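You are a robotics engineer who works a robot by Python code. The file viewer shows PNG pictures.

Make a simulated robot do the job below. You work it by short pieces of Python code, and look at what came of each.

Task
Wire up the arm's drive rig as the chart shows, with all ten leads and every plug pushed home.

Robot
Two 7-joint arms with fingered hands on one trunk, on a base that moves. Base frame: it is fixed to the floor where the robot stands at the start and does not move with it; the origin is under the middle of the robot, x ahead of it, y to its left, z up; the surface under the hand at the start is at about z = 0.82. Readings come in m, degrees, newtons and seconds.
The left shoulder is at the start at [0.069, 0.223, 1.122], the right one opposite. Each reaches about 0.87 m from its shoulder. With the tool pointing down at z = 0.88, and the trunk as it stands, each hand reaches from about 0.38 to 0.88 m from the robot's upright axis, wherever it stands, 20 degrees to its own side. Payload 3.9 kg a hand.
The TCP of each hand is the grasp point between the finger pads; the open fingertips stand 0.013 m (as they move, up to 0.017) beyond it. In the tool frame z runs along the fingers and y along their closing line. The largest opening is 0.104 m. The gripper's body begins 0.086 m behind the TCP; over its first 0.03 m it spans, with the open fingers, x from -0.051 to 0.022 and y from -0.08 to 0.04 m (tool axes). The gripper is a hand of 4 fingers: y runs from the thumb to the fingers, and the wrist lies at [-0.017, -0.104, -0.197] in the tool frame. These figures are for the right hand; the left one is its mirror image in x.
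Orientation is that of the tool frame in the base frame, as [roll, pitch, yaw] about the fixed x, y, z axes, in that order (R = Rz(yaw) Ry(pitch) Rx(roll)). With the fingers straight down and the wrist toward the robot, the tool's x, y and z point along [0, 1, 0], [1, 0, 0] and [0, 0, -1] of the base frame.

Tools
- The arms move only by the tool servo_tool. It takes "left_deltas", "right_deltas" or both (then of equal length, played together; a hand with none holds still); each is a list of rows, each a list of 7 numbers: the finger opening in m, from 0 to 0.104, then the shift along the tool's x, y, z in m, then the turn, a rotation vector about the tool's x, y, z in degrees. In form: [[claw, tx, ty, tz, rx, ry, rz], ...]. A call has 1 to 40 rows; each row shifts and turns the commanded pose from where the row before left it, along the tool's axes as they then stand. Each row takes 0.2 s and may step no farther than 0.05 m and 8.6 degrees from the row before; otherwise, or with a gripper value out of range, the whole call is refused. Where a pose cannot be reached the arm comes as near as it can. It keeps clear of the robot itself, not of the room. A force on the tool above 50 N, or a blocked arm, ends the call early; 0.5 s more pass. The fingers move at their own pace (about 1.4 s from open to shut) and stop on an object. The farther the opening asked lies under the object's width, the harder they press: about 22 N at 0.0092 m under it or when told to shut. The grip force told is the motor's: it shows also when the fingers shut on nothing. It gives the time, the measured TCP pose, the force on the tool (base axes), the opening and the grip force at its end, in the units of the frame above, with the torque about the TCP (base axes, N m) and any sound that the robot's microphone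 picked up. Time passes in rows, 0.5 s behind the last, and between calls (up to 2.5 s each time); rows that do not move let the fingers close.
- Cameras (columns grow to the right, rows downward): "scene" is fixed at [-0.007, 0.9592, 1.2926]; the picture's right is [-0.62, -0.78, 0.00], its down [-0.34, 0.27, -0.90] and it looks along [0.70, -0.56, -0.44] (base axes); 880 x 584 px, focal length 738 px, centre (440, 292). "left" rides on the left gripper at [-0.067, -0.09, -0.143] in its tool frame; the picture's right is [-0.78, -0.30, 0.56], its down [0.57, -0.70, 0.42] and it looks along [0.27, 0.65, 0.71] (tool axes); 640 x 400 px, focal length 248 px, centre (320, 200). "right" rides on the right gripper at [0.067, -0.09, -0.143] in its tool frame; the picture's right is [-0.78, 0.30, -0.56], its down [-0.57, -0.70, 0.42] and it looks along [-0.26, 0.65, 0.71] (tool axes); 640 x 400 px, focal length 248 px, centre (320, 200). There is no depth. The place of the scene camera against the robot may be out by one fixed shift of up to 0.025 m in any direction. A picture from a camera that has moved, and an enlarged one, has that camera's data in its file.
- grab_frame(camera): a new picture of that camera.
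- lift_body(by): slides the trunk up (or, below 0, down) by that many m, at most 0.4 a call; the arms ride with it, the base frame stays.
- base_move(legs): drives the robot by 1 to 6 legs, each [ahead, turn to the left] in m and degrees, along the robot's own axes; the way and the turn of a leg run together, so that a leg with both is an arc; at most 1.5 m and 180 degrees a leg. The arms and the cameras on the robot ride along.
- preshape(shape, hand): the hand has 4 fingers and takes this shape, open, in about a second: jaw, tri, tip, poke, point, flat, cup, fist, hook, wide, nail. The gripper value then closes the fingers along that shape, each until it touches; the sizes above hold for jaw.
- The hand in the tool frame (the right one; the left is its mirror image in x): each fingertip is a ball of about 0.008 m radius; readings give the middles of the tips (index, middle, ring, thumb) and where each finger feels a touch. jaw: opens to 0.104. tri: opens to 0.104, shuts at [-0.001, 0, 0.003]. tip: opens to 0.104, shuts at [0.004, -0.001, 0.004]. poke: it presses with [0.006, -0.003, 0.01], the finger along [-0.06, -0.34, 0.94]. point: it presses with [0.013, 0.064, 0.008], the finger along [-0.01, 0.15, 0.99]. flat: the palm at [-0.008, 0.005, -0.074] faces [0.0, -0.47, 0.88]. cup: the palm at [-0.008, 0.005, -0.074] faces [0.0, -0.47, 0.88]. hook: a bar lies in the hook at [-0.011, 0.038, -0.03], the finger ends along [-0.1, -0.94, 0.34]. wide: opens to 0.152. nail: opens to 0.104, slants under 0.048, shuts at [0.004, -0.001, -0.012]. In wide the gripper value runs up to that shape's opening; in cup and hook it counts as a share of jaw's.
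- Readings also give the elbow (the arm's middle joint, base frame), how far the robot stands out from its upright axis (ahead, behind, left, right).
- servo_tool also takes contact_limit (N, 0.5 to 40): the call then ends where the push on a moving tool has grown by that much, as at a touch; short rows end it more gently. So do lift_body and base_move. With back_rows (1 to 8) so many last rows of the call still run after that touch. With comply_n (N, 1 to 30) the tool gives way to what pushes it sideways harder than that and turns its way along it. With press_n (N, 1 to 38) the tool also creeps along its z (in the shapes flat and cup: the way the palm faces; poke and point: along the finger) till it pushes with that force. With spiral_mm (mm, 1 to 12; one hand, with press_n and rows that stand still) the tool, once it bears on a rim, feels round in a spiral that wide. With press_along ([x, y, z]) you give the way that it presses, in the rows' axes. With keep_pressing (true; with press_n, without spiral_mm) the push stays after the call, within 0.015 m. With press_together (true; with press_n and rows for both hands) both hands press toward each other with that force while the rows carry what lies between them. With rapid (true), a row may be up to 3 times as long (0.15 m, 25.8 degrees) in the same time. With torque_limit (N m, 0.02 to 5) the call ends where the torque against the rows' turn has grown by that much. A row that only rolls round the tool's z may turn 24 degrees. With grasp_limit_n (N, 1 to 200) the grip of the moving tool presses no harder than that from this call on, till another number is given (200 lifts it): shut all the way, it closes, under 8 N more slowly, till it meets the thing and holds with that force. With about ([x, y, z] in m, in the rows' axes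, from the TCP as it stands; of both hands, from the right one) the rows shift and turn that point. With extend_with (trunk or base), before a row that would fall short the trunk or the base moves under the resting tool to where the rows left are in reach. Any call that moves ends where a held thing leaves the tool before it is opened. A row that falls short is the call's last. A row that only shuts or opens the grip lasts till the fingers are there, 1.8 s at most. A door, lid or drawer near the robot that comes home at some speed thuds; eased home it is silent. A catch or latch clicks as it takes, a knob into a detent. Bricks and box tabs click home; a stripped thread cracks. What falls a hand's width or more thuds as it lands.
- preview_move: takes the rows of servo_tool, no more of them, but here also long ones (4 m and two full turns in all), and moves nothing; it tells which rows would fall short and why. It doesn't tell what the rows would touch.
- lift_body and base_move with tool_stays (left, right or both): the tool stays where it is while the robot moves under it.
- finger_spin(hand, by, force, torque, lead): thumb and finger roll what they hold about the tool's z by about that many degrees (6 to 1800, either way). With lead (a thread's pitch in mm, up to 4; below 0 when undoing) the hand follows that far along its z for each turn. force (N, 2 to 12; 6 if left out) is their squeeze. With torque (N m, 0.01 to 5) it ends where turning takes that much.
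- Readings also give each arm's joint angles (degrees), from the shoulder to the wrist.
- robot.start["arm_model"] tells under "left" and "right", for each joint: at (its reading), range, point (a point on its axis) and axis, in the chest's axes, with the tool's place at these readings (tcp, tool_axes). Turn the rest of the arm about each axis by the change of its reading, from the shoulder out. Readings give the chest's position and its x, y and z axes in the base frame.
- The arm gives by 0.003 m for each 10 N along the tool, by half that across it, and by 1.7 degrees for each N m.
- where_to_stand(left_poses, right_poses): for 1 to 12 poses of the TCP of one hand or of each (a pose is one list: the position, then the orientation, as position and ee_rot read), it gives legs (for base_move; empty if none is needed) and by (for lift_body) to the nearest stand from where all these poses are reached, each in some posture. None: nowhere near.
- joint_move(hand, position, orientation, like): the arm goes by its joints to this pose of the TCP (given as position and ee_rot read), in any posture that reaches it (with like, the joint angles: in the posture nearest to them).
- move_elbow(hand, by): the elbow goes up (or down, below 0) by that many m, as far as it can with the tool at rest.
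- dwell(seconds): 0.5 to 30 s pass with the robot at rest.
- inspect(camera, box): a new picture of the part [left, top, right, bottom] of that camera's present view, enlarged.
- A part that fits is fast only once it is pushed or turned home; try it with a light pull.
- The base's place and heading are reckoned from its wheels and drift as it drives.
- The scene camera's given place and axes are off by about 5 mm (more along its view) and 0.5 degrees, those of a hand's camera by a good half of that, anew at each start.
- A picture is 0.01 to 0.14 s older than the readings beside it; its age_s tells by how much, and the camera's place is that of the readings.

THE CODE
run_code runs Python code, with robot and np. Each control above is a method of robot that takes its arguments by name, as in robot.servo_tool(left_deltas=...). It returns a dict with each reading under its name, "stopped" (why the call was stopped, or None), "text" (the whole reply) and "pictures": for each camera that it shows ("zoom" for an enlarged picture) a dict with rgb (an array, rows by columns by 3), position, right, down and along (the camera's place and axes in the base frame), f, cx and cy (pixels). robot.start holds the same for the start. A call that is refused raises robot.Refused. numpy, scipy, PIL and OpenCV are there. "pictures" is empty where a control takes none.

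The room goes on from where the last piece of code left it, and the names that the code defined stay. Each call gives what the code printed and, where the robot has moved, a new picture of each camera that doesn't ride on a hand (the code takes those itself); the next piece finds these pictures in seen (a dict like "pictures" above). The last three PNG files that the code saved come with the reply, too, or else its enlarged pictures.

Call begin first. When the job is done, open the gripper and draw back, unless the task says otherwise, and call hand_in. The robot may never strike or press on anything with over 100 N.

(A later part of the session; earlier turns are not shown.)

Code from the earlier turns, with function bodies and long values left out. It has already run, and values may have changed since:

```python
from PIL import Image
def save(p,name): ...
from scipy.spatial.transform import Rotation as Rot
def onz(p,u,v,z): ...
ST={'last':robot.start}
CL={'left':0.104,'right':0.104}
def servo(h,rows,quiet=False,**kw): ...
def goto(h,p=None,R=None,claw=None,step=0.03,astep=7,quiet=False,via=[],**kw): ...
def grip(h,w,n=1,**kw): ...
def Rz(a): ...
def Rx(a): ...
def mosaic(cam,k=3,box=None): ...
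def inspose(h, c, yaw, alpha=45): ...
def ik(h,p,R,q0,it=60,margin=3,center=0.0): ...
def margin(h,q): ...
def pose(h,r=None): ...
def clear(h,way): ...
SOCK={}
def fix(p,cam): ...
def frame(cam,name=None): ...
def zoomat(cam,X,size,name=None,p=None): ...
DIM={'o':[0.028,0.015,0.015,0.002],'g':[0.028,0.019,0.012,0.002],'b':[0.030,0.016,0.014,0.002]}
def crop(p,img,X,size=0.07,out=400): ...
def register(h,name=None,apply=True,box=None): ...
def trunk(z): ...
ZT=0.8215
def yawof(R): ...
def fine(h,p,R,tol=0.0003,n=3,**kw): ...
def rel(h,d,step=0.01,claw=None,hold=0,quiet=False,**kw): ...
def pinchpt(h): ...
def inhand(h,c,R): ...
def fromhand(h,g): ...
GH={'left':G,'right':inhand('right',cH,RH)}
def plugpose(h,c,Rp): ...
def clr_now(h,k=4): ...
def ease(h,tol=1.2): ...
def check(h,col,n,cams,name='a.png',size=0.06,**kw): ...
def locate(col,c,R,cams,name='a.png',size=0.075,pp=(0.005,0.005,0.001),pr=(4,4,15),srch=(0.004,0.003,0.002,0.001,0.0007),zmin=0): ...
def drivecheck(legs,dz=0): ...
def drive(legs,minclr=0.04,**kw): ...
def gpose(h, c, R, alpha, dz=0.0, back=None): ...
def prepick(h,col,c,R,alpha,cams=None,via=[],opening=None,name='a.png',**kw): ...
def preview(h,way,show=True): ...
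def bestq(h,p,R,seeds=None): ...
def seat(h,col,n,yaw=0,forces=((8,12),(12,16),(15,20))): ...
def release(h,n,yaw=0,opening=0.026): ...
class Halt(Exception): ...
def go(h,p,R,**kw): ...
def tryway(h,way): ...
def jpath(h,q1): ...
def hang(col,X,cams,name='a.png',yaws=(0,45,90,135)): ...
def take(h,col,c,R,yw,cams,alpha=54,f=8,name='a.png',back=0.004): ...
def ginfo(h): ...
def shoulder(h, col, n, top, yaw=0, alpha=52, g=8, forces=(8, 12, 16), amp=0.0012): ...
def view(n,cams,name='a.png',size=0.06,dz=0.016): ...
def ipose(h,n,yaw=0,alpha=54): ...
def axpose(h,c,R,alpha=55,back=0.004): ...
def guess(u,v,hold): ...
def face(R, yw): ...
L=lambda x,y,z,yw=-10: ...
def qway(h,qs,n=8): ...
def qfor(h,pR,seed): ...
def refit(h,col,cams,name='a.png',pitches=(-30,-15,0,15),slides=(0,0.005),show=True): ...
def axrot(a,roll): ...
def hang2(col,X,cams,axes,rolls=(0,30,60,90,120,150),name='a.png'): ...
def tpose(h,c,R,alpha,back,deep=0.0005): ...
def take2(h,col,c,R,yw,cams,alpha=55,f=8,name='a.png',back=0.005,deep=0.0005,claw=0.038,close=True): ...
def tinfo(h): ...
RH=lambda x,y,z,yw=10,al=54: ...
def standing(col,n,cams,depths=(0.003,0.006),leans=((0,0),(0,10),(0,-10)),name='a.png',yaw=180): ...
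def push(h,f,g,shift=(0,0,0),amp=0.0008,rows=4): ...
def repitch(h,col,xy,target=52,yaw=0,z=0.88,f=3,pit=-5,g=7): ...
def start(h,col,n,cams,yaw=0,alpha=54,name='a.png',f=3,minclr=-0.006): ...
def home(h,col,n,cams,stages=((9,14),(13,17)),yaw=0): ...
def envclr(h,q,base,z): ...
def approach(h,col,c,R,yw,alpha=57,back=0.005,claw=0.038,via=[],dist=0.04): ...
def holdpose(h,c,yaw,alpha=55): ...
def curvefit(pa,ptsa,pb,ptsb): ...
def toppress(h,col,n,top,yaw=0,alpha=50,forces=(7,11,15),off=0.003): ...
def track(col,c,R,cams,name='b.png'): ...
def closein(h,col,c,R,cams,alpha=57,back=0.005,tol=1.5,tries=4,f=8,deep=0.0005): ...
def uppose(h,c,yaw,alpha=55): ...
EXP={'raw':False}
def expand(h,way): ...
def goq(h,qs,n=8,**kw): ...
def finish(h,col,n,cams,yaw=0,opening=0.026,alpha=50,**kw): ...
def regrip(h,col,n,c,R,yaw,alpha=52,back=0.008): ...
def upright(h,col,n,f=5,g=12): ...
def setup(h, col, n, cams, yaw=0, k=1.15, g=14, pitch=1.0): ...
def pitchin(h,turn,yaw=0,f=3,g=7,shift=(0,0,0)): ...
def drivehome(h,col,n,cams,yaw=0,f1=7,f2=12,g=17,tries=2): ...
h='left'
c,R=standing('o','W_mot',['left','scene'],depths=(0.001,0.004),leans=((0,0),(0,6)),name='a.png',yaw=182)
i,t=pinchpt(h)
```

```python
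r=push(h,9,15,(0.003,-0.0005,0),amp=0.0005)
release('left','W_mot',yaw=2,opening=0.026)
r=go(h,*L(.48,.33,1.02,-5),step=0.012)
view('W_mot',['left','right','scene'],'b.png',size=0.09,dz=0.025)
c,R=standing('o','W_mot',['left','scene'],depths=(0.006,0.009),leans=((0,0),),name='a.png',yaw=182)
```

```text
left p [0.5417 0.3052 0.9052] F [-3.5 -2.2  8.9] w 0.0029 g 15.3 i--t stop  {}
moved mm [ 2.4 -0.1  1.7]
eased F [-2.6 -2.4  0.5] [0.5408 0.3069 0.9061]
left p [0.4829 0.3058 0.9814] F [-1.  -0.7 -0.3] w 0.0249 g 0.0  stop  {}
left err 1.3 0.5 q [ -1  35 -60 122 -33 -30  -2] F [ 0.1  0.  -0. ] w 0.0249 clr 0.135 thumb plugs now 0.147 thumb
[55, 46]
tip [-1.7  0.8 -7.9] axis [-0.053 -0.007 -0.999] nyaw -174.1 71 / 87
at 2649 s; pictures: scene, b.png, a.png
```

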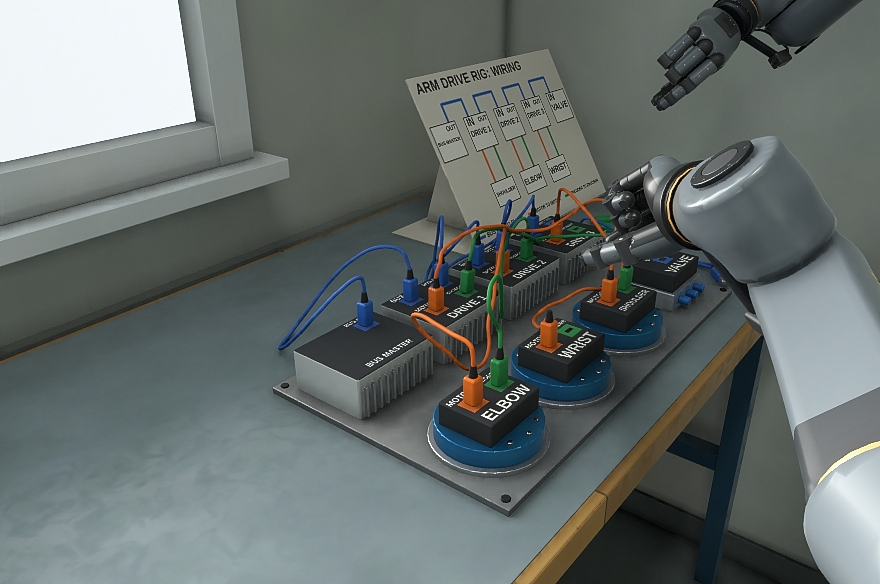

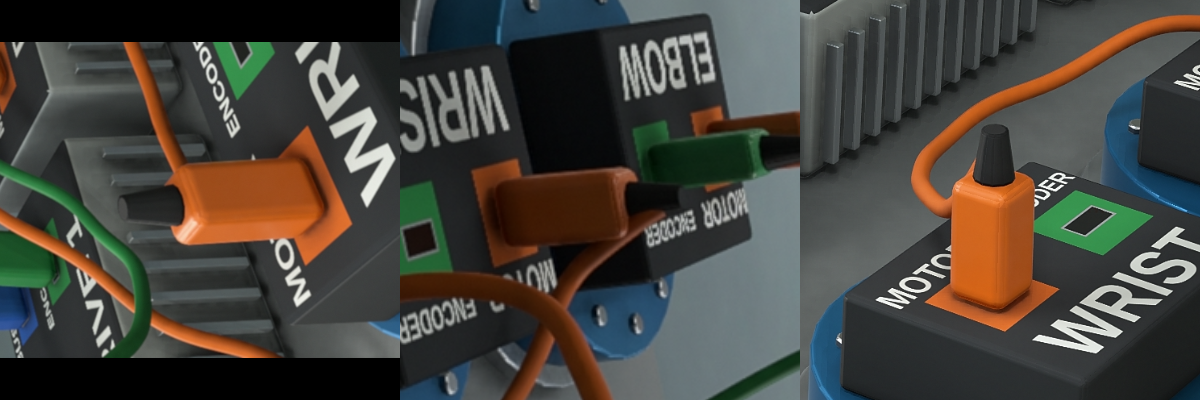

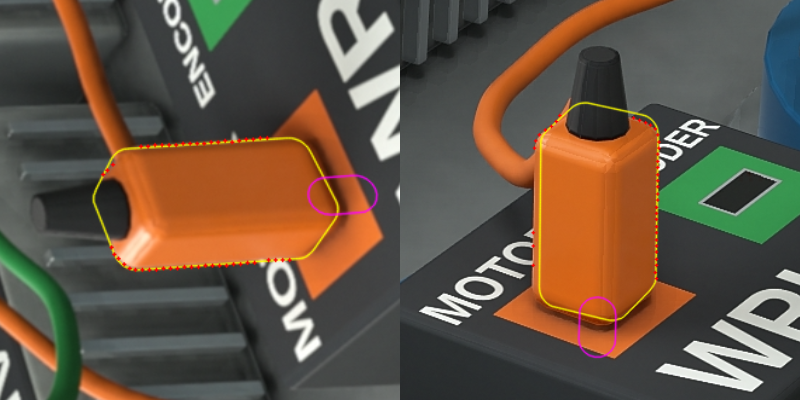

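```python
r=go('left',*L(.50,.36,1.14,-10),step=0.02)
r=go('right',*RH(.52,-.22,1.10,10,40),step=0.02)
m=fix(mosaic('right',2,[0,0,320,400]),'right');save(m,'a.png')
p=zoomat('scene',np.array([0.62,-0.18,0.83]),260);Image.fromarray(p['rgb']).save('b.png')
```

```text
left err 1.7 0.5 q [ 16  53 -57 142  -6 -39  -6] F [-0.2  0.3 -0.4] w 0.0249 clr 0.167 thumb plugs now 0.238 thumb
right err 2.7 0.4 q [  56  100 -112   65   20   76    6] F [0.3 0.2 0.2] w 0.0266 clr 0.077 wrist wallR now 0.078 wrist
at 2654 s; pictures: scene, a.png, b.png
```

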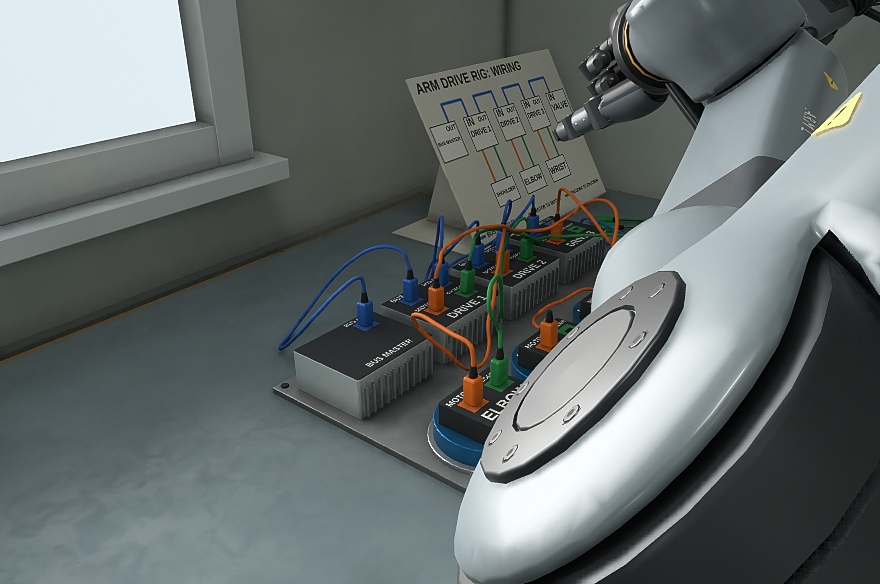

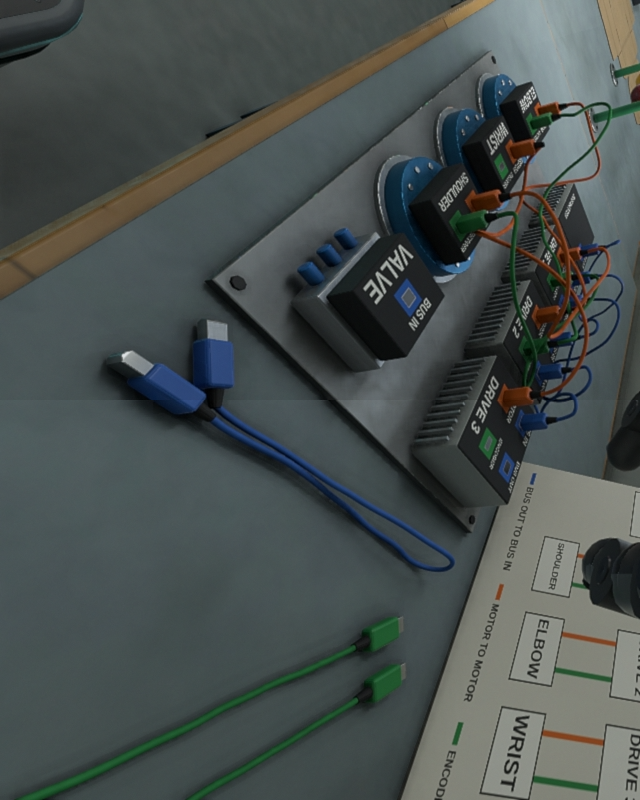

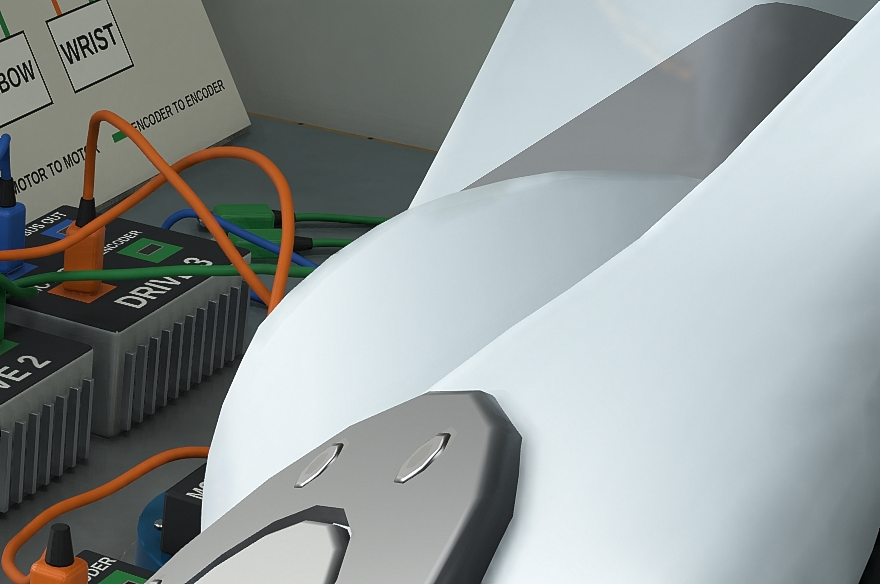

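```python
for uv in [(213,365),(213,335),(166,388),(135,365),(382,634),(385,681),(360,645),(365,695),(450,565)]: print(uv,onz(m,*uv,ZT+0.009))
```

```text
(213, 365) [ 0.4996 -0.1134  0.8305]
(213, 335) [ 0.4881 -0.0989  0.8305]
(166, 388) [ 0.4913 -0.1411  0.8305]
(135, 365) [ 0.4736 -0.1412  0.8305]
(382, 634) [ 0.7208 -0.1943  0.8305]
(385, 681) [ 0.7446 -0.222   0.8305]
(360, 645) [ 0.7041 -0.2079  0.8305]
(365, 695) [ 0.73   -0.2353  0.8305]
(450, 565) [ 0.7684 -0.1141  0.8305]
at 2654 s; pictures: none, as the robot has not moved
```

```python
PL={}
ims=[]
for nm,col,c0,yw,roll in [('b1','b',[0.4996,-0.1134,ZT+0.007],130,0),('b2','b',[0.4913,-0.1411,ZT+0.007],180,0),('b2s','b',[0.4913,-0.1411,ZT+0.008],180,90),('g1','g',[0.7208,-0.1943,ZT+0.0064],40,0),('g2','g',[0.7446,-0.222,ZT+0.0064],40,0)]:
    c,R,info=locate(col,c0,Rz(yw)@Rx(roll),['right'],None,pp=(0.005,0.005,0.0004),pr=(2,2,15));PL[nm]=(c,R);ims.append(info['img'])
Image.fromarray(np.hstack(ims)).save('a.png')
```

```text
plug [ 0.5006 -0.112   0.8285] yaw 130.0 pitch/roll [0.3 1.9] 85 / 93 sd [0.2 0.3 0.4 1.3 1.2 1. ]
plug [ 0.4938 -0.1399  0.8285] yaw -173.6 pitch/roll [-0.  -1.4] 47 / 86 sd [0.2 0.2 0.4 1.7 1.6 0.9]
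plug [ 0.4928 -0.1411  0.8305] yaw -178.1 pitch/roll [-3.6 86. ] 80 / 93 sd [0.3 0.4 0.7 1.  2.3 1.1]
plug [ 0.7222 -0.1939  0.8279] yaw 39.6 pitch/roll [-0.8 -0.7] 82 / 88 sd [0.4 0.2 0.4 1.1 1.2 0.5]
plug [ 0.7463 -0.2232  0.8278] yaw 39.3 pitch/roll [-1.1 -0.5] 84 / 92 sd [0.5 0.1 0.4 1.2 1.  0.5]
at 2654 s; pictures: a.png
```

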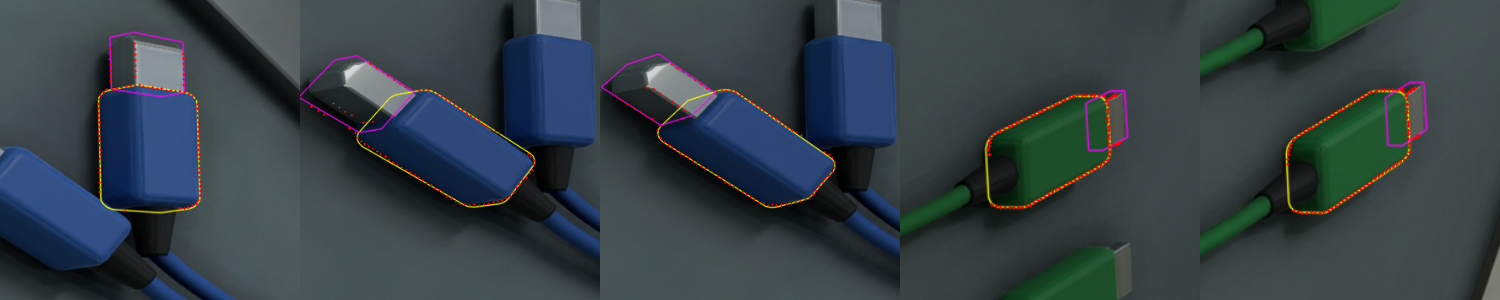

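```python
def rr(h,pR,u0,v0,z,hd=0):
    C=Rz(hd);c=np.array([u0,v0,z]);out=[]
    seeds=[(40,45,-30,80,50,-60,40),(60,30,-100,50,40,40,-10),(20,20,-60,80,-90,-30,60),(50,30,-60,60,120,-40,-100),(50,30,-60,60,-20,-50,-100),(50,30,-60,60,-100,-40,-30)]
    for s in seeds:
        q,e=ik(h,C.T@(pR[0]-c),C.T@pR[1],s,80,center=0.1)
        if e<1e-3: out.append(q)
    return None if not out else (max(out,key=lambda q:margin(h,q)).round().astype(int).tolist())
for (u0,v0) in ((0.056,0.37),(0.09,0.30)):
  for z in (1.22,1.30):
    print(u0,v0,z)
    print('  b1',rr('right',gpose('right',*PL['b1'],57),u0,v0,z),'g1',rr('right',gpose('right',*PL['g1'],57),u0,v0,z),'g2',rr('right',gpose('right',*PL['g2'],57),u0,v0,z))
    print('  V',rr('left',inspose('left',SOCK['V_in']+[0,0,0.02],0,56),u0,v0,z),'D3o',rr('right',inspose('right',SOCK['D3_out']+[0,0,0.02],0,54),u0,v0,z),'Wenc',rr('left',inspose('left',SOCK['W_enc']+[0,0,0.02],0,56),u0,v0,z))
```

```text
0.056 0.37 1.22
  b1 [27, 81, -69, 55, -22, 65, 114] g1 [22, 55, -24, 64, 41, -41, 86] g2 [34, 54, -34, 47, 52, -35, 77]
  V [60, -16, -91, 55, -22, -49, 43] D3o [46, 77, -84, 76, 35, 34, -9] Wenc [18, 24, -66, 109, -34, -40, 7]
0.056 0.37 1.3
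  b1 [19, 64, -31, 54, 119, -69, -46] g1 [30, 51, -43, 46, 47, -25, 89] g2 None
  V None D3o [42, 65, -85, 61, 37, 39, -14] Wenc [17, 23, -69, 94, -51, -31, 27]
0.09 0.3 1.22
  b1 [23, 92, -71, 81, -18, 49, 115] g1 [9, 45, -9, 83, 23, -52, 90] g2 [16, 50, -15, 73, 30, -47, 89]
  V [46, -3, -87, 79, -30, -56, 33] D3o [8, 46, -10, 76, -62, 39, 45] Wenc [14, 40, -68, 121, -39, -38, 16]
0.09 0.3 1.3
  b1 [28, 81, -84, 70, -10, 47, 105] g1 [12, 45, -21, 69, 21, -38, 97] g2 [20, 47, -28, 58, 30, -33, 95]
  V [37, -7, -87, 63, -45, -46, 42] D3o [10, 43, -19, 66, -46, 36, 26] Wenc [3, 32, -61, 105, -56, -24, 23]
at 2654 s; pictures: none, as the robot has not moved
```

```python
r=go('right',*RH(.53,.08,1.15,20,42),step=0.025)
legs=[[-0.12,14],[-0.12,-14],[0.137,-17],[0.137,17]]
print(drivecheck(legs))
r=drive(legs)
for k in ('left','right'): print(k,pose(k)[0],np.round(ST['last'][k+'_joint angles']));clr_now(k,2)
m=register('right','a.png')
```

```text
right err 1.9 0.3 q [ 61 114 -97 121   5  37  15] F [-0.1 -0.1 -0.1] w 0.0266 clr 0.112 fore wallR now 0.26 thumb
((np.float64(0.201), 'right elbow', 'wallR'), array([ 0.0888,  0.3022, -0.7121]))
base [ 0.0944  0.305  -0.7121] None clr (np.float64(0.201), 'right elbow', 'wallR') []
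left [0.5354 0.29   1.1436] [ 16.  53. -57. 142.  -6. -39.  -6.]
[(np.float64(0.23), 'thumb', 'plugs'), (np.float64(0.254), 'palm', 'plugs')]
right [0.569  0.0115 1.1548] [ 61. 114. -97. 121.   5.  37.  15.]
[(np.float64(0.204), 'elbow', 'wallR'), (np.float64(0.236), 'fore', 'wallR')]
register right 3 shift mm [-0.9  3.  -0.1] yaw 0.33 max res 0.05
at 2662 s; pictures: scene, a.png
```

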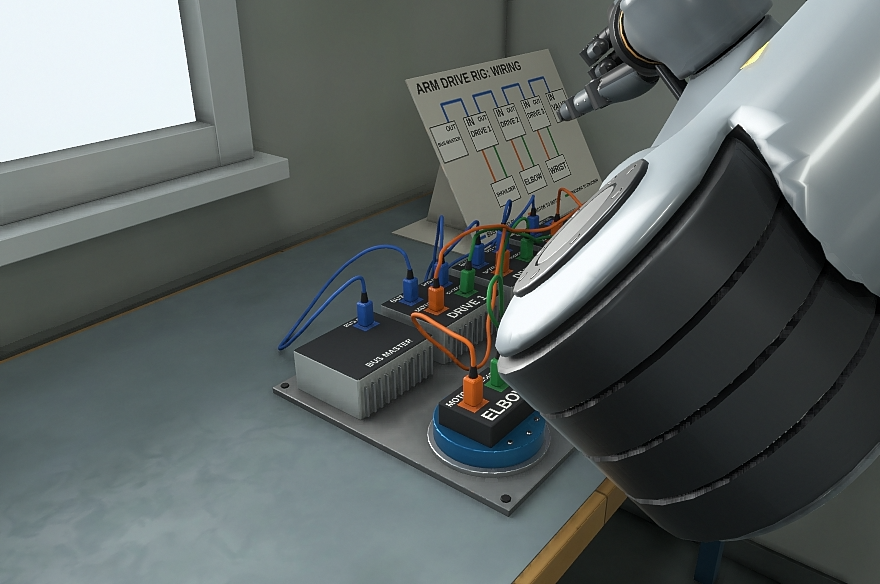

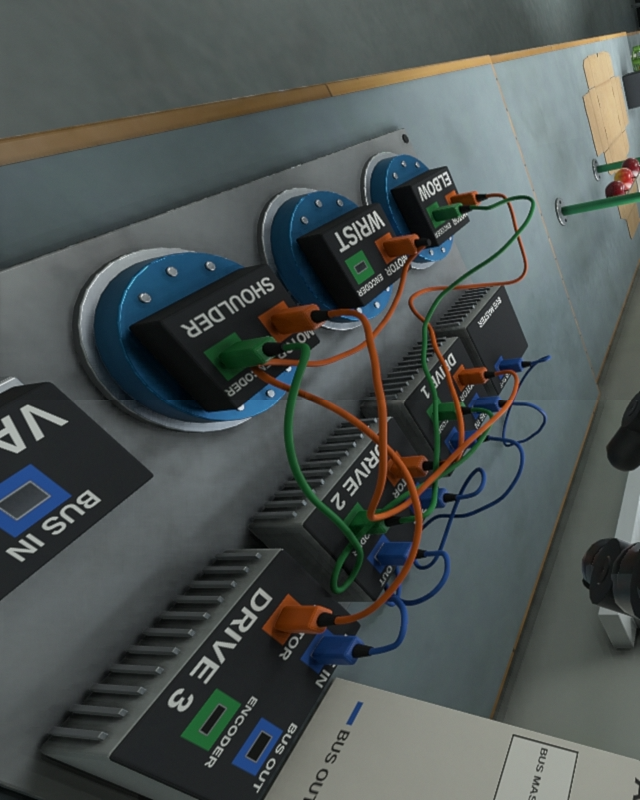

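```python
trunk(1.30)
h='right';c,R=PL['b1']
p,Rt=gpose(h,c,R,57,0.0)
via=[(p+[0.02,0.0,0.16],Rt)]
way=expand(h,via+[(p+[0,0,0.05],Rt),(p,Rt)]);print(preview(h,way,show=False)['text'][:100],clear(h,way))
out=prepick(h,'b',c,R,57,via=via,step=0.02)
```

```text
chest [0.0929 0.3028 1.2994] None
every row is in reach
right fingertips at the last pose, as now bent (base frame): [[0.531, 0.026, 0 ((np.float64(0.042), 'rmcp', 'table', 13, 14), (array([ 38.1386,  81.3902, -98.1049,  71.3481,  -1.4546,  45.9894,  99.7601]), np.float64(4.498680471499257e-05)))
right err 2.1 0.4 q [ 41  84 -96  69  -6  52 105] F [0.3 0.2 0. ] w 0.0249 clr 0.092 rmcp table now 0.091 rmcp
plug [ 0.5021 -0.1117  0.8284] yaw 129.7 pitch/roll [0.1 2.2] 82 / 96 sd [0.1 0.2 0.4 1.5 1.3 0.5]
at 2669 s; pictures: scene, a.png
```

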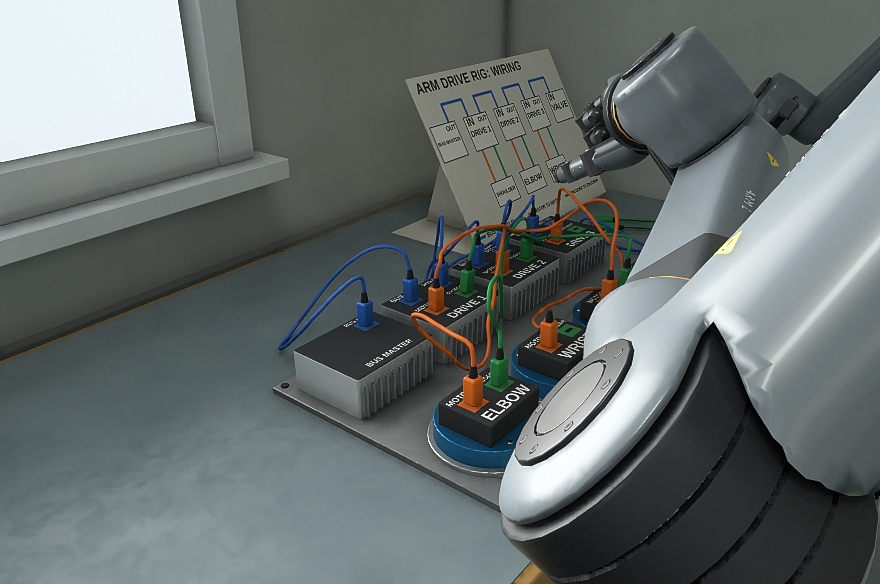

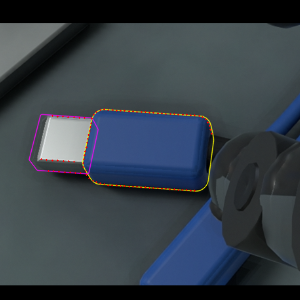

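```python
c,R=out
p,Rt=gpose(h,c,R,57,0.014,-0.007);sh=Rz(yawof(R))@[0,-0.001,0];p=p+sh
goto(h,p+[0,0,0.01],Rt,quiet=True,step=0.01);print(fine(h,p,Rt,tol=0.0008,n=2))
r=rel(h,[0,0,-0.014],step=0.002,contact_limit=2.5)
i,t=pinchpt(h);print('index',i,'thumb',t,(Rz(yawof(R)).T@(i-c)*1000).round(1),(Rz(yawof(R)).T@(t-c)*1000).round(1))
X=c;p=zoomat('right',X,200);Image.fromarray(crop(p,p['rgb'],X,0.10,600)).save('a.png')
```

```text
(array([1.1, 1.4, 1.1]), 0.04)
right p [ 0.5017 -0.1086  0.8327] F [0.  0.8 1.1] w 0.0249 g 0.0 i--- stop  {}
index [ 0.5152 -0.0917  0.8306] thumb [ 0.4807 -0.1162  0.8329] [  7.  -22.9   2.2] [10.2 19.3  4.5]
at 2673 s; pictures: scene, a.png
```

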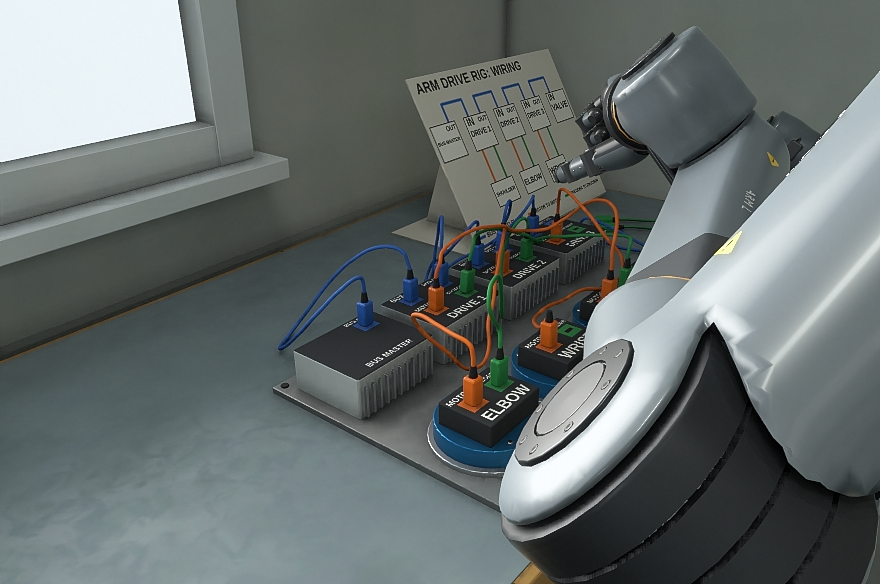

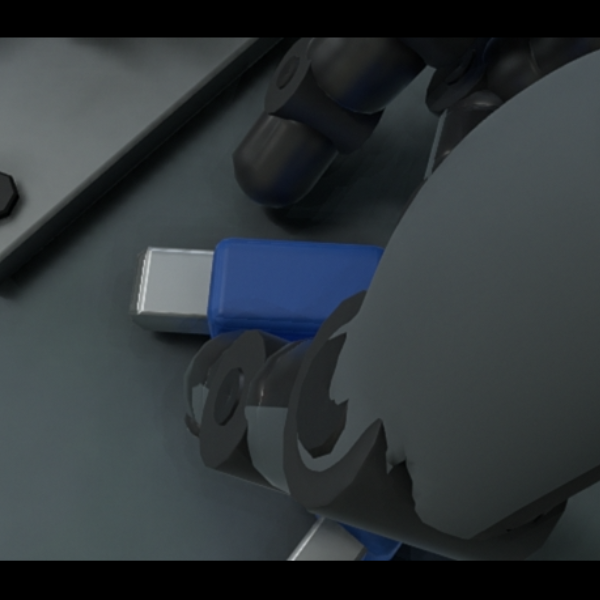

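```python
d=Rz(yawof(R))@[1,0,0];lf=Rz(yawof(R))@[0,1,0]
r=rel(h,[0,0,0.001],step=0.002,quiet=True)
r=rel(h,-d*0.0125+lf*0.001,step=0.002,hold=1,contact_limit=4)
c1,R1,info=locate('b',c,R,['right'],'a.png',pp=(0.003,0.003,0.0004),pr=(2,2,10))
i,t=pinchpt(h);print((Rz(yawof(R1)).T@(i-c1)*1000).round(1),(Rz(yawof(R1)).T@(t-c1)*1000).round(1))
```

```text
right p [ 0.5098 -0.119   0.8322] F [-0.4  0.4 -0.1] w 0.0248 g 0.1  stop  {}
plug [ 0.5016 -0.111   0.8283] yaw 129.8 pitch/roll [-0.1  3.3] 81 / 84 sd [0.1 0.2 0.4 1.6 1.4 0.7]
[ -7.1 -22.5   1.8] [-3.7 19.7  4.1]
at 2675 s; pictures: scene, a.png
```

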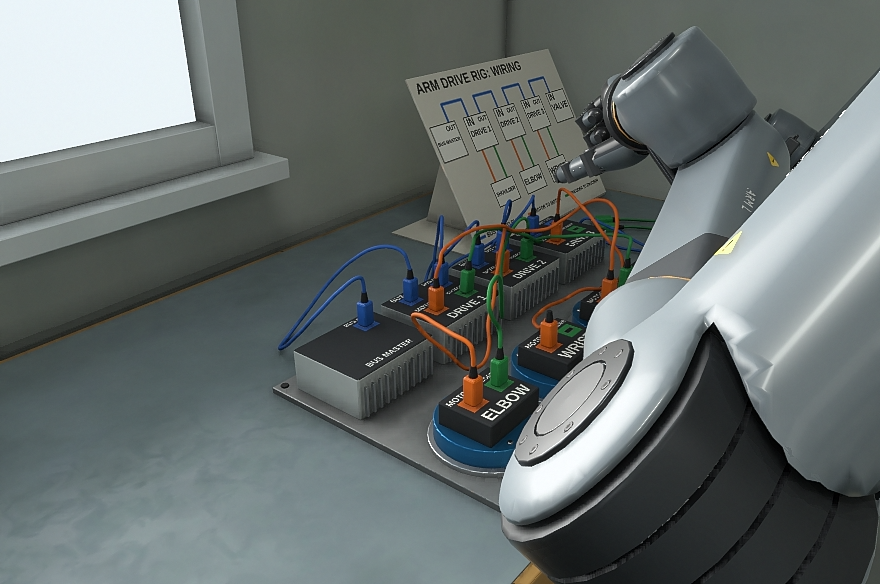

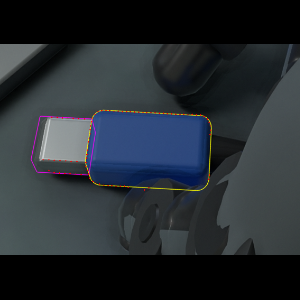

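```python
c,R=c1,R1
a=[float(x) for x in pose(h)[1].T@[0,0,-1.]]
servo(h,[[CL[h],0,0,0,0,0,0]]*3+[[0,0,0,0,0,0,0]]*2,press_n=3,press_along=a,grasp_limit_n=11)
GH[h]=inhand(h,c,R)
r=rel(h,[0,0,0.04],step=0.006,hold=1)
if r[h+'_grasp_force']<6.5: r=grip(h,0,1,grasp_limit_n=16)
c2,R2,ps=check(h,'b',None,[h],'a.png',zmin=0);ginfo(h);tinfo(h)
p=frame('right');Image.fromarray(p['rgb']).resize((960,600)).save('b.png')
```

```text
right p [ 0.509  -0.1192  0.8322] F [0.5 0.5 2.2] w 0.0129 g 10.9 i--t stop  {}
right p [ 0.5087 -0.1199  0.8718] F [-0.1  0.  -0.5] w 0.0099 g 4.8 i--t stop  {}
right p [ 0.5085 -0.1199  0.8714] F [-0.2 -0.1 -0.2] w 0.0106 g 7.5 i--t stop  {}
tip [ 0.5025 -0.1124  0.865 ] axis [-0.687  0.727 -0.011] nyaw 57.1 64 / 65 sd [0.2 0.4 1.  2.2 1.9 1.1] shift [] align []
right alpha 56.4 side tilt -3.6 normal vs closing 2.6 pinch in plug [-4.5  0.8  5.8]
contacts in plug [array([-4.3, -8.5,  5.8]), array([-3.5,  7.9,  6.9])]
at 2680 s; pictures: scene, a.png, b.png
```

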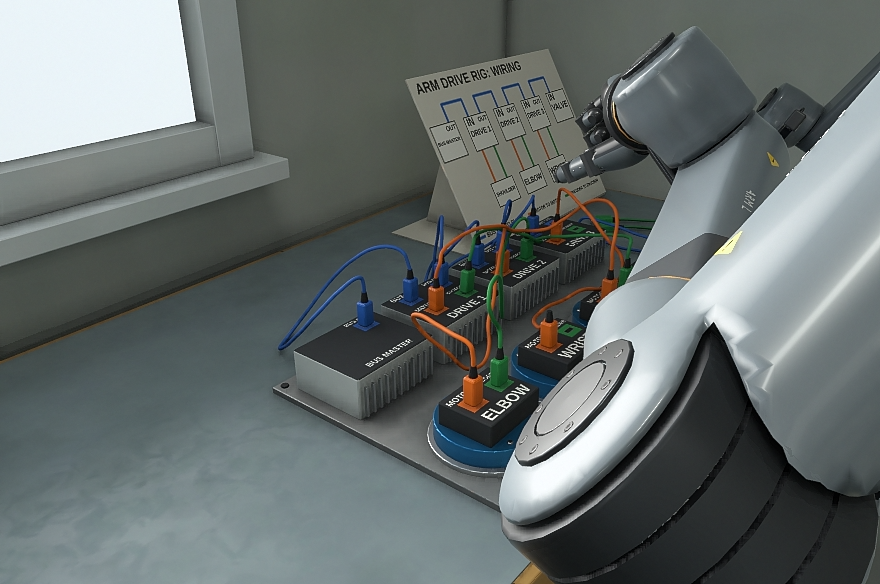

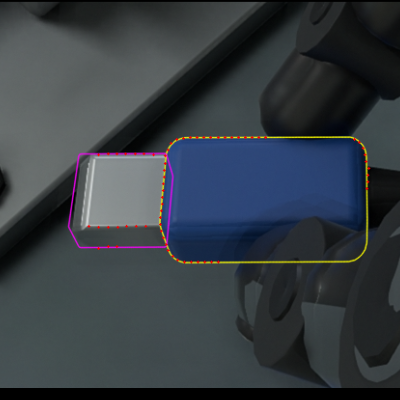

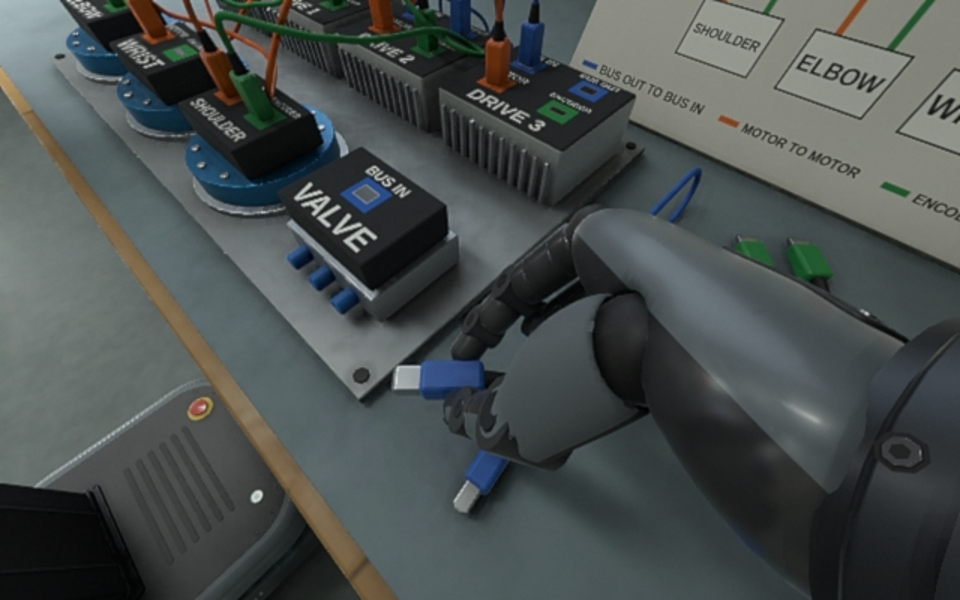

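```python
r=go('left',*L(.56,.16,1.08,-15),step=0.02)
c2,R2,ps=check(h,'b',None,['right','left'],'a.png',zmin=0);ginfo(h);tinfo(h)
```

```text
left err 1.7 0.2 q [ 32  29 -66 124  -4 -46  -7] F [-0.2  0.   0.2] w 0.0249 clr 0.167 thumb plugs now 0.17 thumb
tip [ 0.5023 -0.1127  0.865 ] axis [-0.698  0.716 -0.015] nyaw 68.0 98 / 124 sd [0.1 0.2 0.5 1.1 1.  0.4] shift [-0.3  0.4] align []
right alpha 56.3 side tilt -4.6 normal vs closing 1.9 pinch in plug [-4.3  0.5  5.7]
contacts in plug [array([-5.4, -9. ,  4.5]), array([-3. ,  7.2,  4.9])]
at 2682 s; pictures: scene, a.png
```

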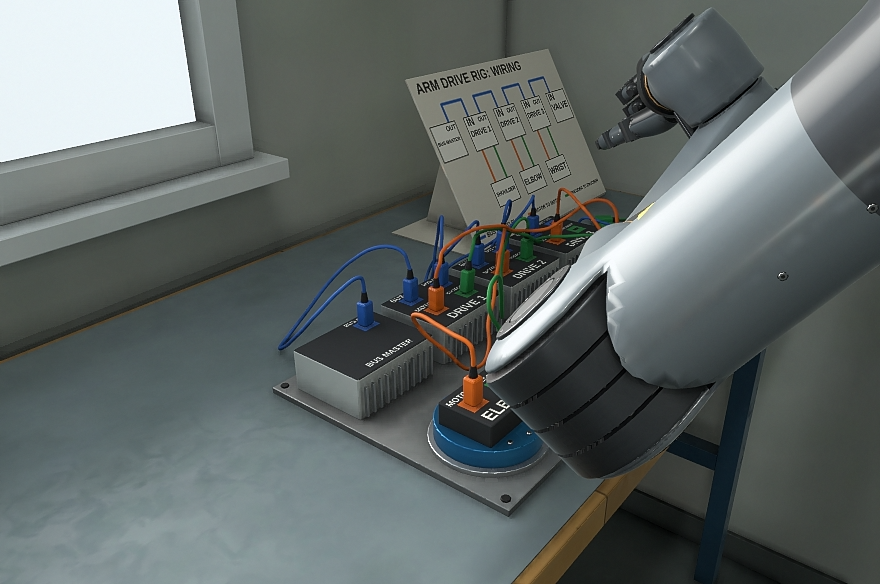

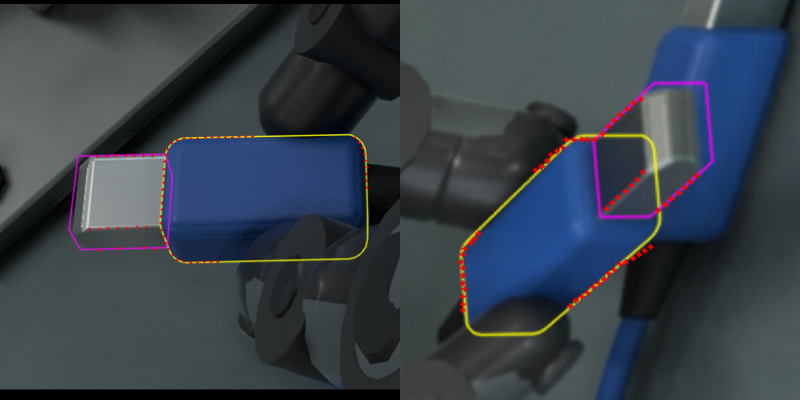

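```python
def deepen(h,col,cams,shift=(0,0,0),tilt=3,f=11):
    c,R=fromhand(h,GH[h]);Rp=Rz(yawof(R))
    if R[2,2]<0: Rp=Rp@Rx(180)
    p,Rt=plugpose(h,[c[0]+shift[0],c[1]+shift[1],ZT+DIM[col][2]/2+0.004],Rp)
    go(h,p,Rt,step=0.008,show=False)
    r=rel(h,[0,0,-0.008],step=0.001,contact_limit=2,quiet=True)
    r=grip(h,DIM[col][1]+0.002,2,quiet=True)
    c,R,info=locate(col,[*fromhand(h,GH[h])[0][:2],ZT+DIM[col][2]/2],Rp,cams,None,pp=(0.003,0.003,0.0004),pr=(2,2,10))
    p,Rt=gpose(h,c,R,57,0.002,0.005);s=1 if h=='right' else -1
    Q=Rot.from_rotvec(-s*tilt*Rz(yawof(R))@[1,0,0],degrees=True).as_matrix();g=c.copy();g[2]=ZT+0.01
    fine(h,g+Q@(p-g),Q@Rt,tol=0.0006,n=2)
    r=rel(h,[0,0,-0.008],step=0.001,contact_limit=2,quiet=True)
    a=[float(x) for x in pose(h)[1].T@[0,0,-1.]]
    servo(h,[[CL[h],0,0,0,0,0,0]]*3,press_n=2,press_along=a,quiet=True)
    i,t=pinchpt(h);print('open',(Rz(yawof(R)).T@(i-c)*1000).round(1),(Rz(yawof(R)).T@(t-c)*1000).round(1))
    servo(h,[[0,0,0,0,0,0,0]]*4,press_n=2,press_along=a,grasp_limit_n=f)
    i,t=pinchpt(h);print('shut',(Rz(yawof(R)).T@(i-c)*1000).round(1),(Rz(yawof(R)).T@(t-c)*1000).round(1))
    GH[h]=inhand(h,c,R)
    ease(h,0.8);r=grip(h,0,2,grasp_limit_n=f+2)
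    r=rel(h,[0,0,0.004],step=0.001,hold=2);r=rel(h,[0,0,0.026],step=0.005,hold=1)
    check(h,col,None,cams,'a.png',zmin=0);ginfo(h);tinfo(h)
deepen('right','b',['right','left'],shift=(0.004,0.004))
```

```text
plug [ 0.5073 -0.1077  0.8283] yaw 131.8 pitch/roll [-0.9  0.1] 131 / 155 sd [0.1 0.2 0.3 0.8 1.  0.3]
open [ -4.9 -16.5   2.2] [-5.  17.   3.7]
right p [ 0.5131 -0.1157  0.8322] F [-1.   0.1  2.3] w 0.0139 g 10.8 i--t stop  {}
shut [ -4.7 -11.8   4.4] [-5.6 16.4  3.6]
eased F [ 0.1 -0.  -0.3] [ 0.5151 -0.1165  0.8332]
right p [ 0.515  -0.1166  0.8331] F [ 0.1 -0.4 -0.2] w 0.0125 g 5.6 i--t stop  {}
right p [ 0.5145 -0.1151  0.8366] F [-0.1 -0.1 -0.1] w 0.0125 g 6.2 i--t stop  {}
right p [ 0.5154 -0.1164  0.8619] F [0.3 0.1 0.1] w 0.0125 g 5.8 i--t stop  {}
tip [ 0.507  -0.1078  0.8572] axis [-0.676  0.736 -0.021] nyaw 131.5 105 / 131 sd [0.1 0.2 0.5 0.9 1.  0.4] shift [-0.1  0.2] align []
right alpha 56.2 side tilt -0.8 normal vs closing 2.9 pinch in plug [-7.  -0.4  4.1]
contacts in plug [array([-7. , -8.6,  3.8]), array([-7.8,  8.1,  3.6])]
at 2698 s; pictures: scene, a.png
```

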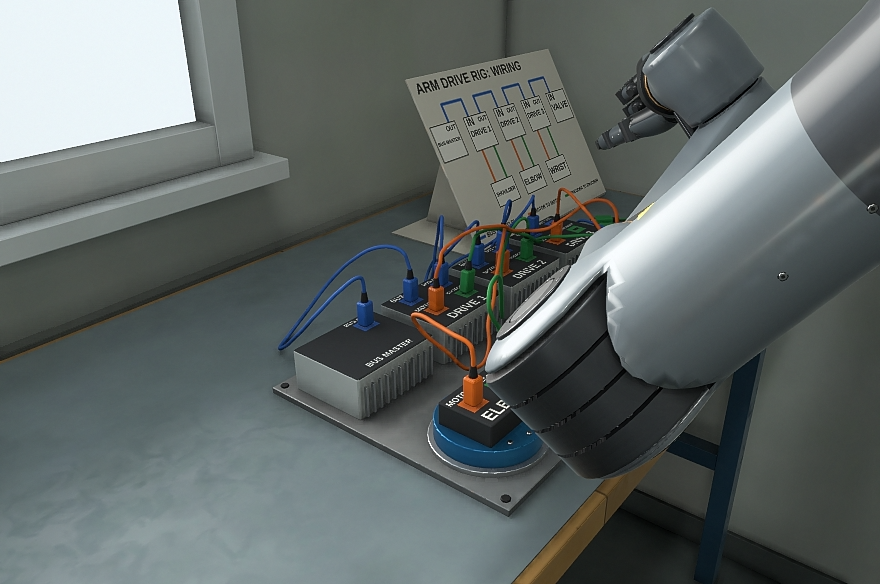

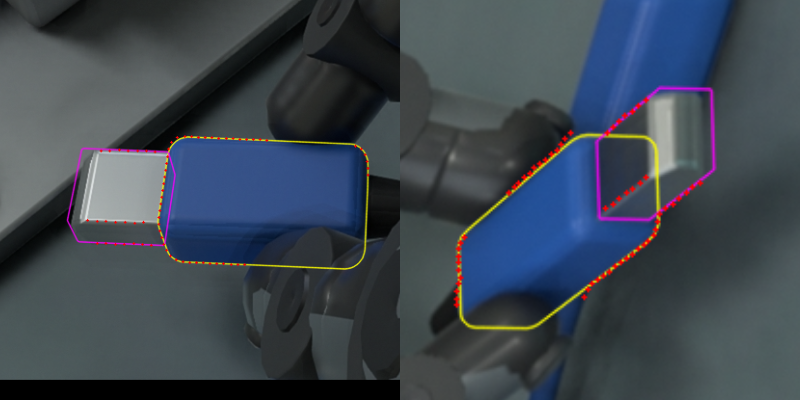

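```python
r=go('left',*L(.55,.36,1.12,-10),step=0.025)
h='right';p,Rt=pose(h)
via=[(p+[0.01,-0.01,0.10],Rt)];tg=holdpose(h,[.60,-.12,1.12],45)
way=expand(h,via+[tg]);print(preview(h,way,show=False)['text'][:100],clear(h,way))
r=go(h,*tg,via=via,step=0.015)
check(h,'b',None,['right'],'a.png',zmin=0);ginfo(h);tinfo(h)
```

```text
left err 1.9 0.3 q [ 39  89 -68 145 -24 -21  41] F [0.2 0.1 0.4] w 0.0249 clr 0.177 elbow table now 0.206 thumb
right hand would fall short: row 9, 10, 11, 12, 13, 14, 15, 16, 17, 18, 19, 20, 21, 22, 23, 24, 25,  ((np.float64(0.04), 'wrist', 'plugs', 21, 33), (array([ 110.0375,   38.3851, -146.    ,  116.8129, -163.    ,  114.    ,   27.6002]), np.float64(0.3017688584384152)))
NOT REACHED: right hand would fall short: row 9, 10, 11, 12, 13, 14, 15, 16, 17, 18, 19, 20, 21, 22, 23, 24, 25, 26, 27, 28, 29, 30 (row 9: joint 3, 6 at its end (1 is at the shoulder); short by 0.006 m and 10.0 degrees; another posture of the arm reaches the last pose; with extend_with the robot looks for a place from which the rows are in 
Traceback (most recent call last):
  File "code338", line 5, in <module>
    r=go(h,*tg,via=via,step=0.015)
  File "code121", line 5, in go
    if r is None: raise Halt('move not done')
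                  ^^^^^^^^^^^^^^^^^^^^^^^^^^^
Halt: move not done
at 2701 s; pictures: scene
```

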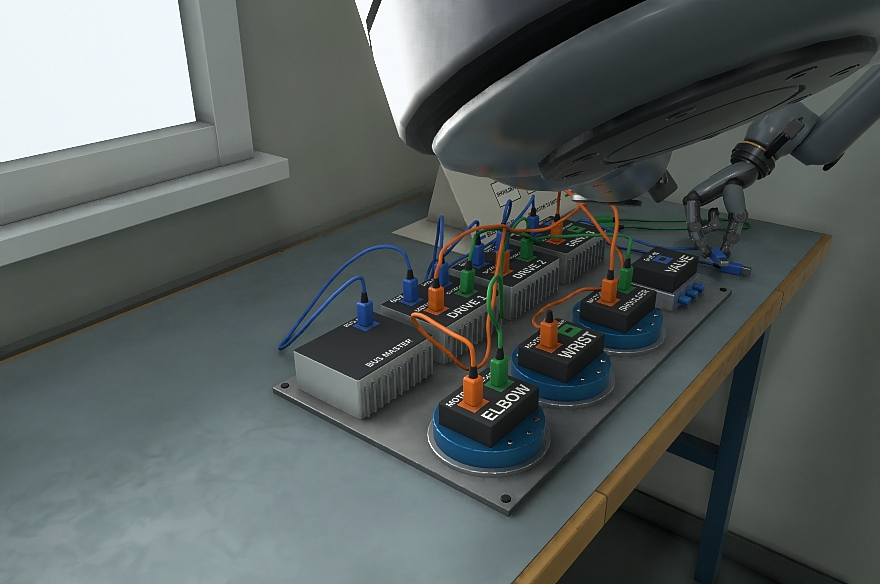

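```python
print([j['range'] for j in robot.start['arm_model']['right']['joints']] if 'joints' in robot.start['arm_model']['right'] else robot.start['arm_model']['right'].keys())
print(np.round(ST['last']['right_joint angles']))
for tg in (holdpose(h,[.60,-.12,1.15],45),holdpose(h,[.62,-.10,1.25],60),holdpose(h,[.66,.08,1.42],40),RH(.58,-.12,1.10,40,56)):
    print([(q.round().astype(int).tolist(),round(margin(h,q))) for q in bestq(h,*tg,seeds=[(20,50,-30,100,a,b,g) for a,b,g in ((60,-40,-40),(-60,30,60),(0,-50,0),(100,-60,-90),(40,-60,80),(-40,-40,40),(-100,60,100),(-40,80,30),(-34,44,60),(96,68,2),(-90,-60,150))]+[(24,0,12,67,-34,44,60),(56,58,-84,87,96,68,2)])])
```

```text
dict_keys(['at', 'range', 'point', 'axis', 'slides', 'tcp', 'tool_axes'])
[ 37.  85. -92.  74.  -5.  49. 101.]
[([-10, 42, 6, 85, 3, 62, 73], 53), ([-13, 72, -19, 92, 45, 70, 47], 45), ([6, 12, 52, 95, 126, -75, -58], 35), ([25, 94, -76, 97, 71, 89, 35], 26)]
[([-1, 54, 3, 84, 6, 64, 88], 51), ([-2, 79, -18, 90, 40, 70, 66], 45), ([9, 32, 25, 77, -31, 71, 109], 44), ([16, 21, 50, 93, 126, -78, -42], 37), ([39, 98, -78, 95, 64, 86, 54], 29)]
[([14, 35, 8, 115, -53, 11, 124], 29), ([12, 41, 2, 121, -16, 2, 89], 23), ([13, 32, 9, 132, 50, -14, 20], 12), ([4, 81, 8, 132, 121, 25, -15], 12), ([66, 110, -67, 136, 118, 50, 3], 8)]
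[([49, 101, -89, 80, 7, 85, -3], 30), ([12, 93, -40, 76, -5, 85, 7], 30), ([2, 79, -13, 71, -25, 90, 19], 25), ([4, 57, 24, 86, 128, -101, -127], 14)]
at 2701 s; pictures: none, as the robot has not moved
```

```python
p,Rt=pose(h)
r=go(h,p+[0.02,-0.01,0.12],Rt,step=0.015)
qs=[[-5,48,0,85,3,62,80]]
way=qway(h,qs,10);print(np.array([w[0] for w in way]).round(3))
EXP['raw']=True
try:
    w2=expand(h,way);print(preview(h,w2,show=False)['text'][:150],clear(h,w2))
finally: EXP['raw']=False
```

```text
right err 0.2 0.0 q [ 46  98 -90  82 -13  55 114] F [ 0.1 -0.1 -0.1] w 0.0125 clr 0.102 rmcp table now 0.135 fore
[[ 0.56  -0.077  0.989]
 [ 0.581 -0.031  1.001]
 [ 0.598  0.007  1.019]
 [ 0.612  0.036  1.042]
 [ 0.624  0.051  1.068]
 [ 0.634  0.053  1.095]
 [ 0.64   0.04   1.122]
 [ 0.641  0.011  1.145]
 [ 0.636 -0.03   1.164]
 [ 0.621 -0.082  1.177]]
every row is in reach
right fingertips at the last pose, as now bent (base frame): [[0.623, 0.075, 1.191], [0.615, 0.014, 1.173], [0.629, 0.0, 1.164], ((np.float64(0.138), 'fore', 'wallR', 0, 15), (array([ 12.8076,  88.5442, -51.6193,  95.3848,  57.5735,  77.9384,  47.1853]), np.float64(1.4338409313224808e-05)))
at 2704 s; pictures: scene
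```

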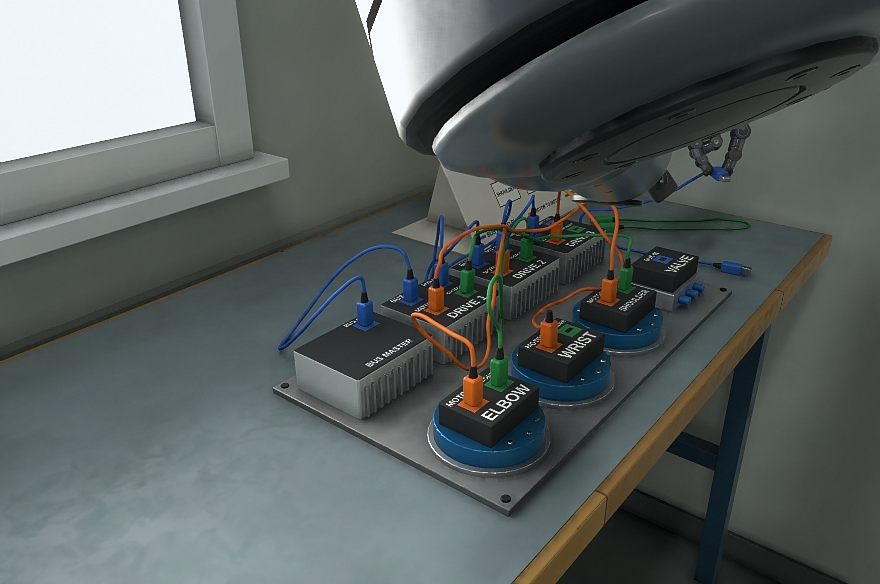

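```python
p0=pose(h)[0];pe=way[-1][0]+[0,-0.03,0]
w1=[(p0+(pe-p0)*(i+1)/len(way)+[0,0.03*np.sin(np.pi*(i+1)/len(way)),0],w[1]) for i,w in enumerate(way)]
EXP['raw']=True
try:
    r=go(h,*w1[-1],via=w1[:-1],step=0.015)
finally: EXP['raw']=False
check(h,'b',None,['right'],'a.png',zmin=0);ginfo(h);tinfo(h);print(fromhand(h,GH[h]))
```

```text
right err 1.2 0.3 q [ 26  91 -69  90  62  85  49] F [ 0.3 -0.  -0.1] w 0.0133 clr 0.119 fore wallR now 0.155 wrist
tip [ 0.6212 -0.0998  1.1742] axis [-0.375  0.927 -0.004] nyaw -158.0 65 / 71 sd [0.8 0.5 0.3 1.1 1.4 3.3] shift [] align []
right alpha 55.9 side tilt -0.7 normal vs closing 1.6 pinch in plug [-7.5 -1.4  5.1]
contacts in plug [array([-7.1, -8.7,  4.2]), array([-8.1,  7.5,  5.1])]
(array([ 0.6212, -0.0998,  1.1742]), array([[-0.3753, -0.0709, -0.9242],
       [ 0.9269, -0.0326, -0.3739],
       [-0.0036, -0.9969,  0.078 ]]))
at 2709 s; pictures: scene, a.png
```

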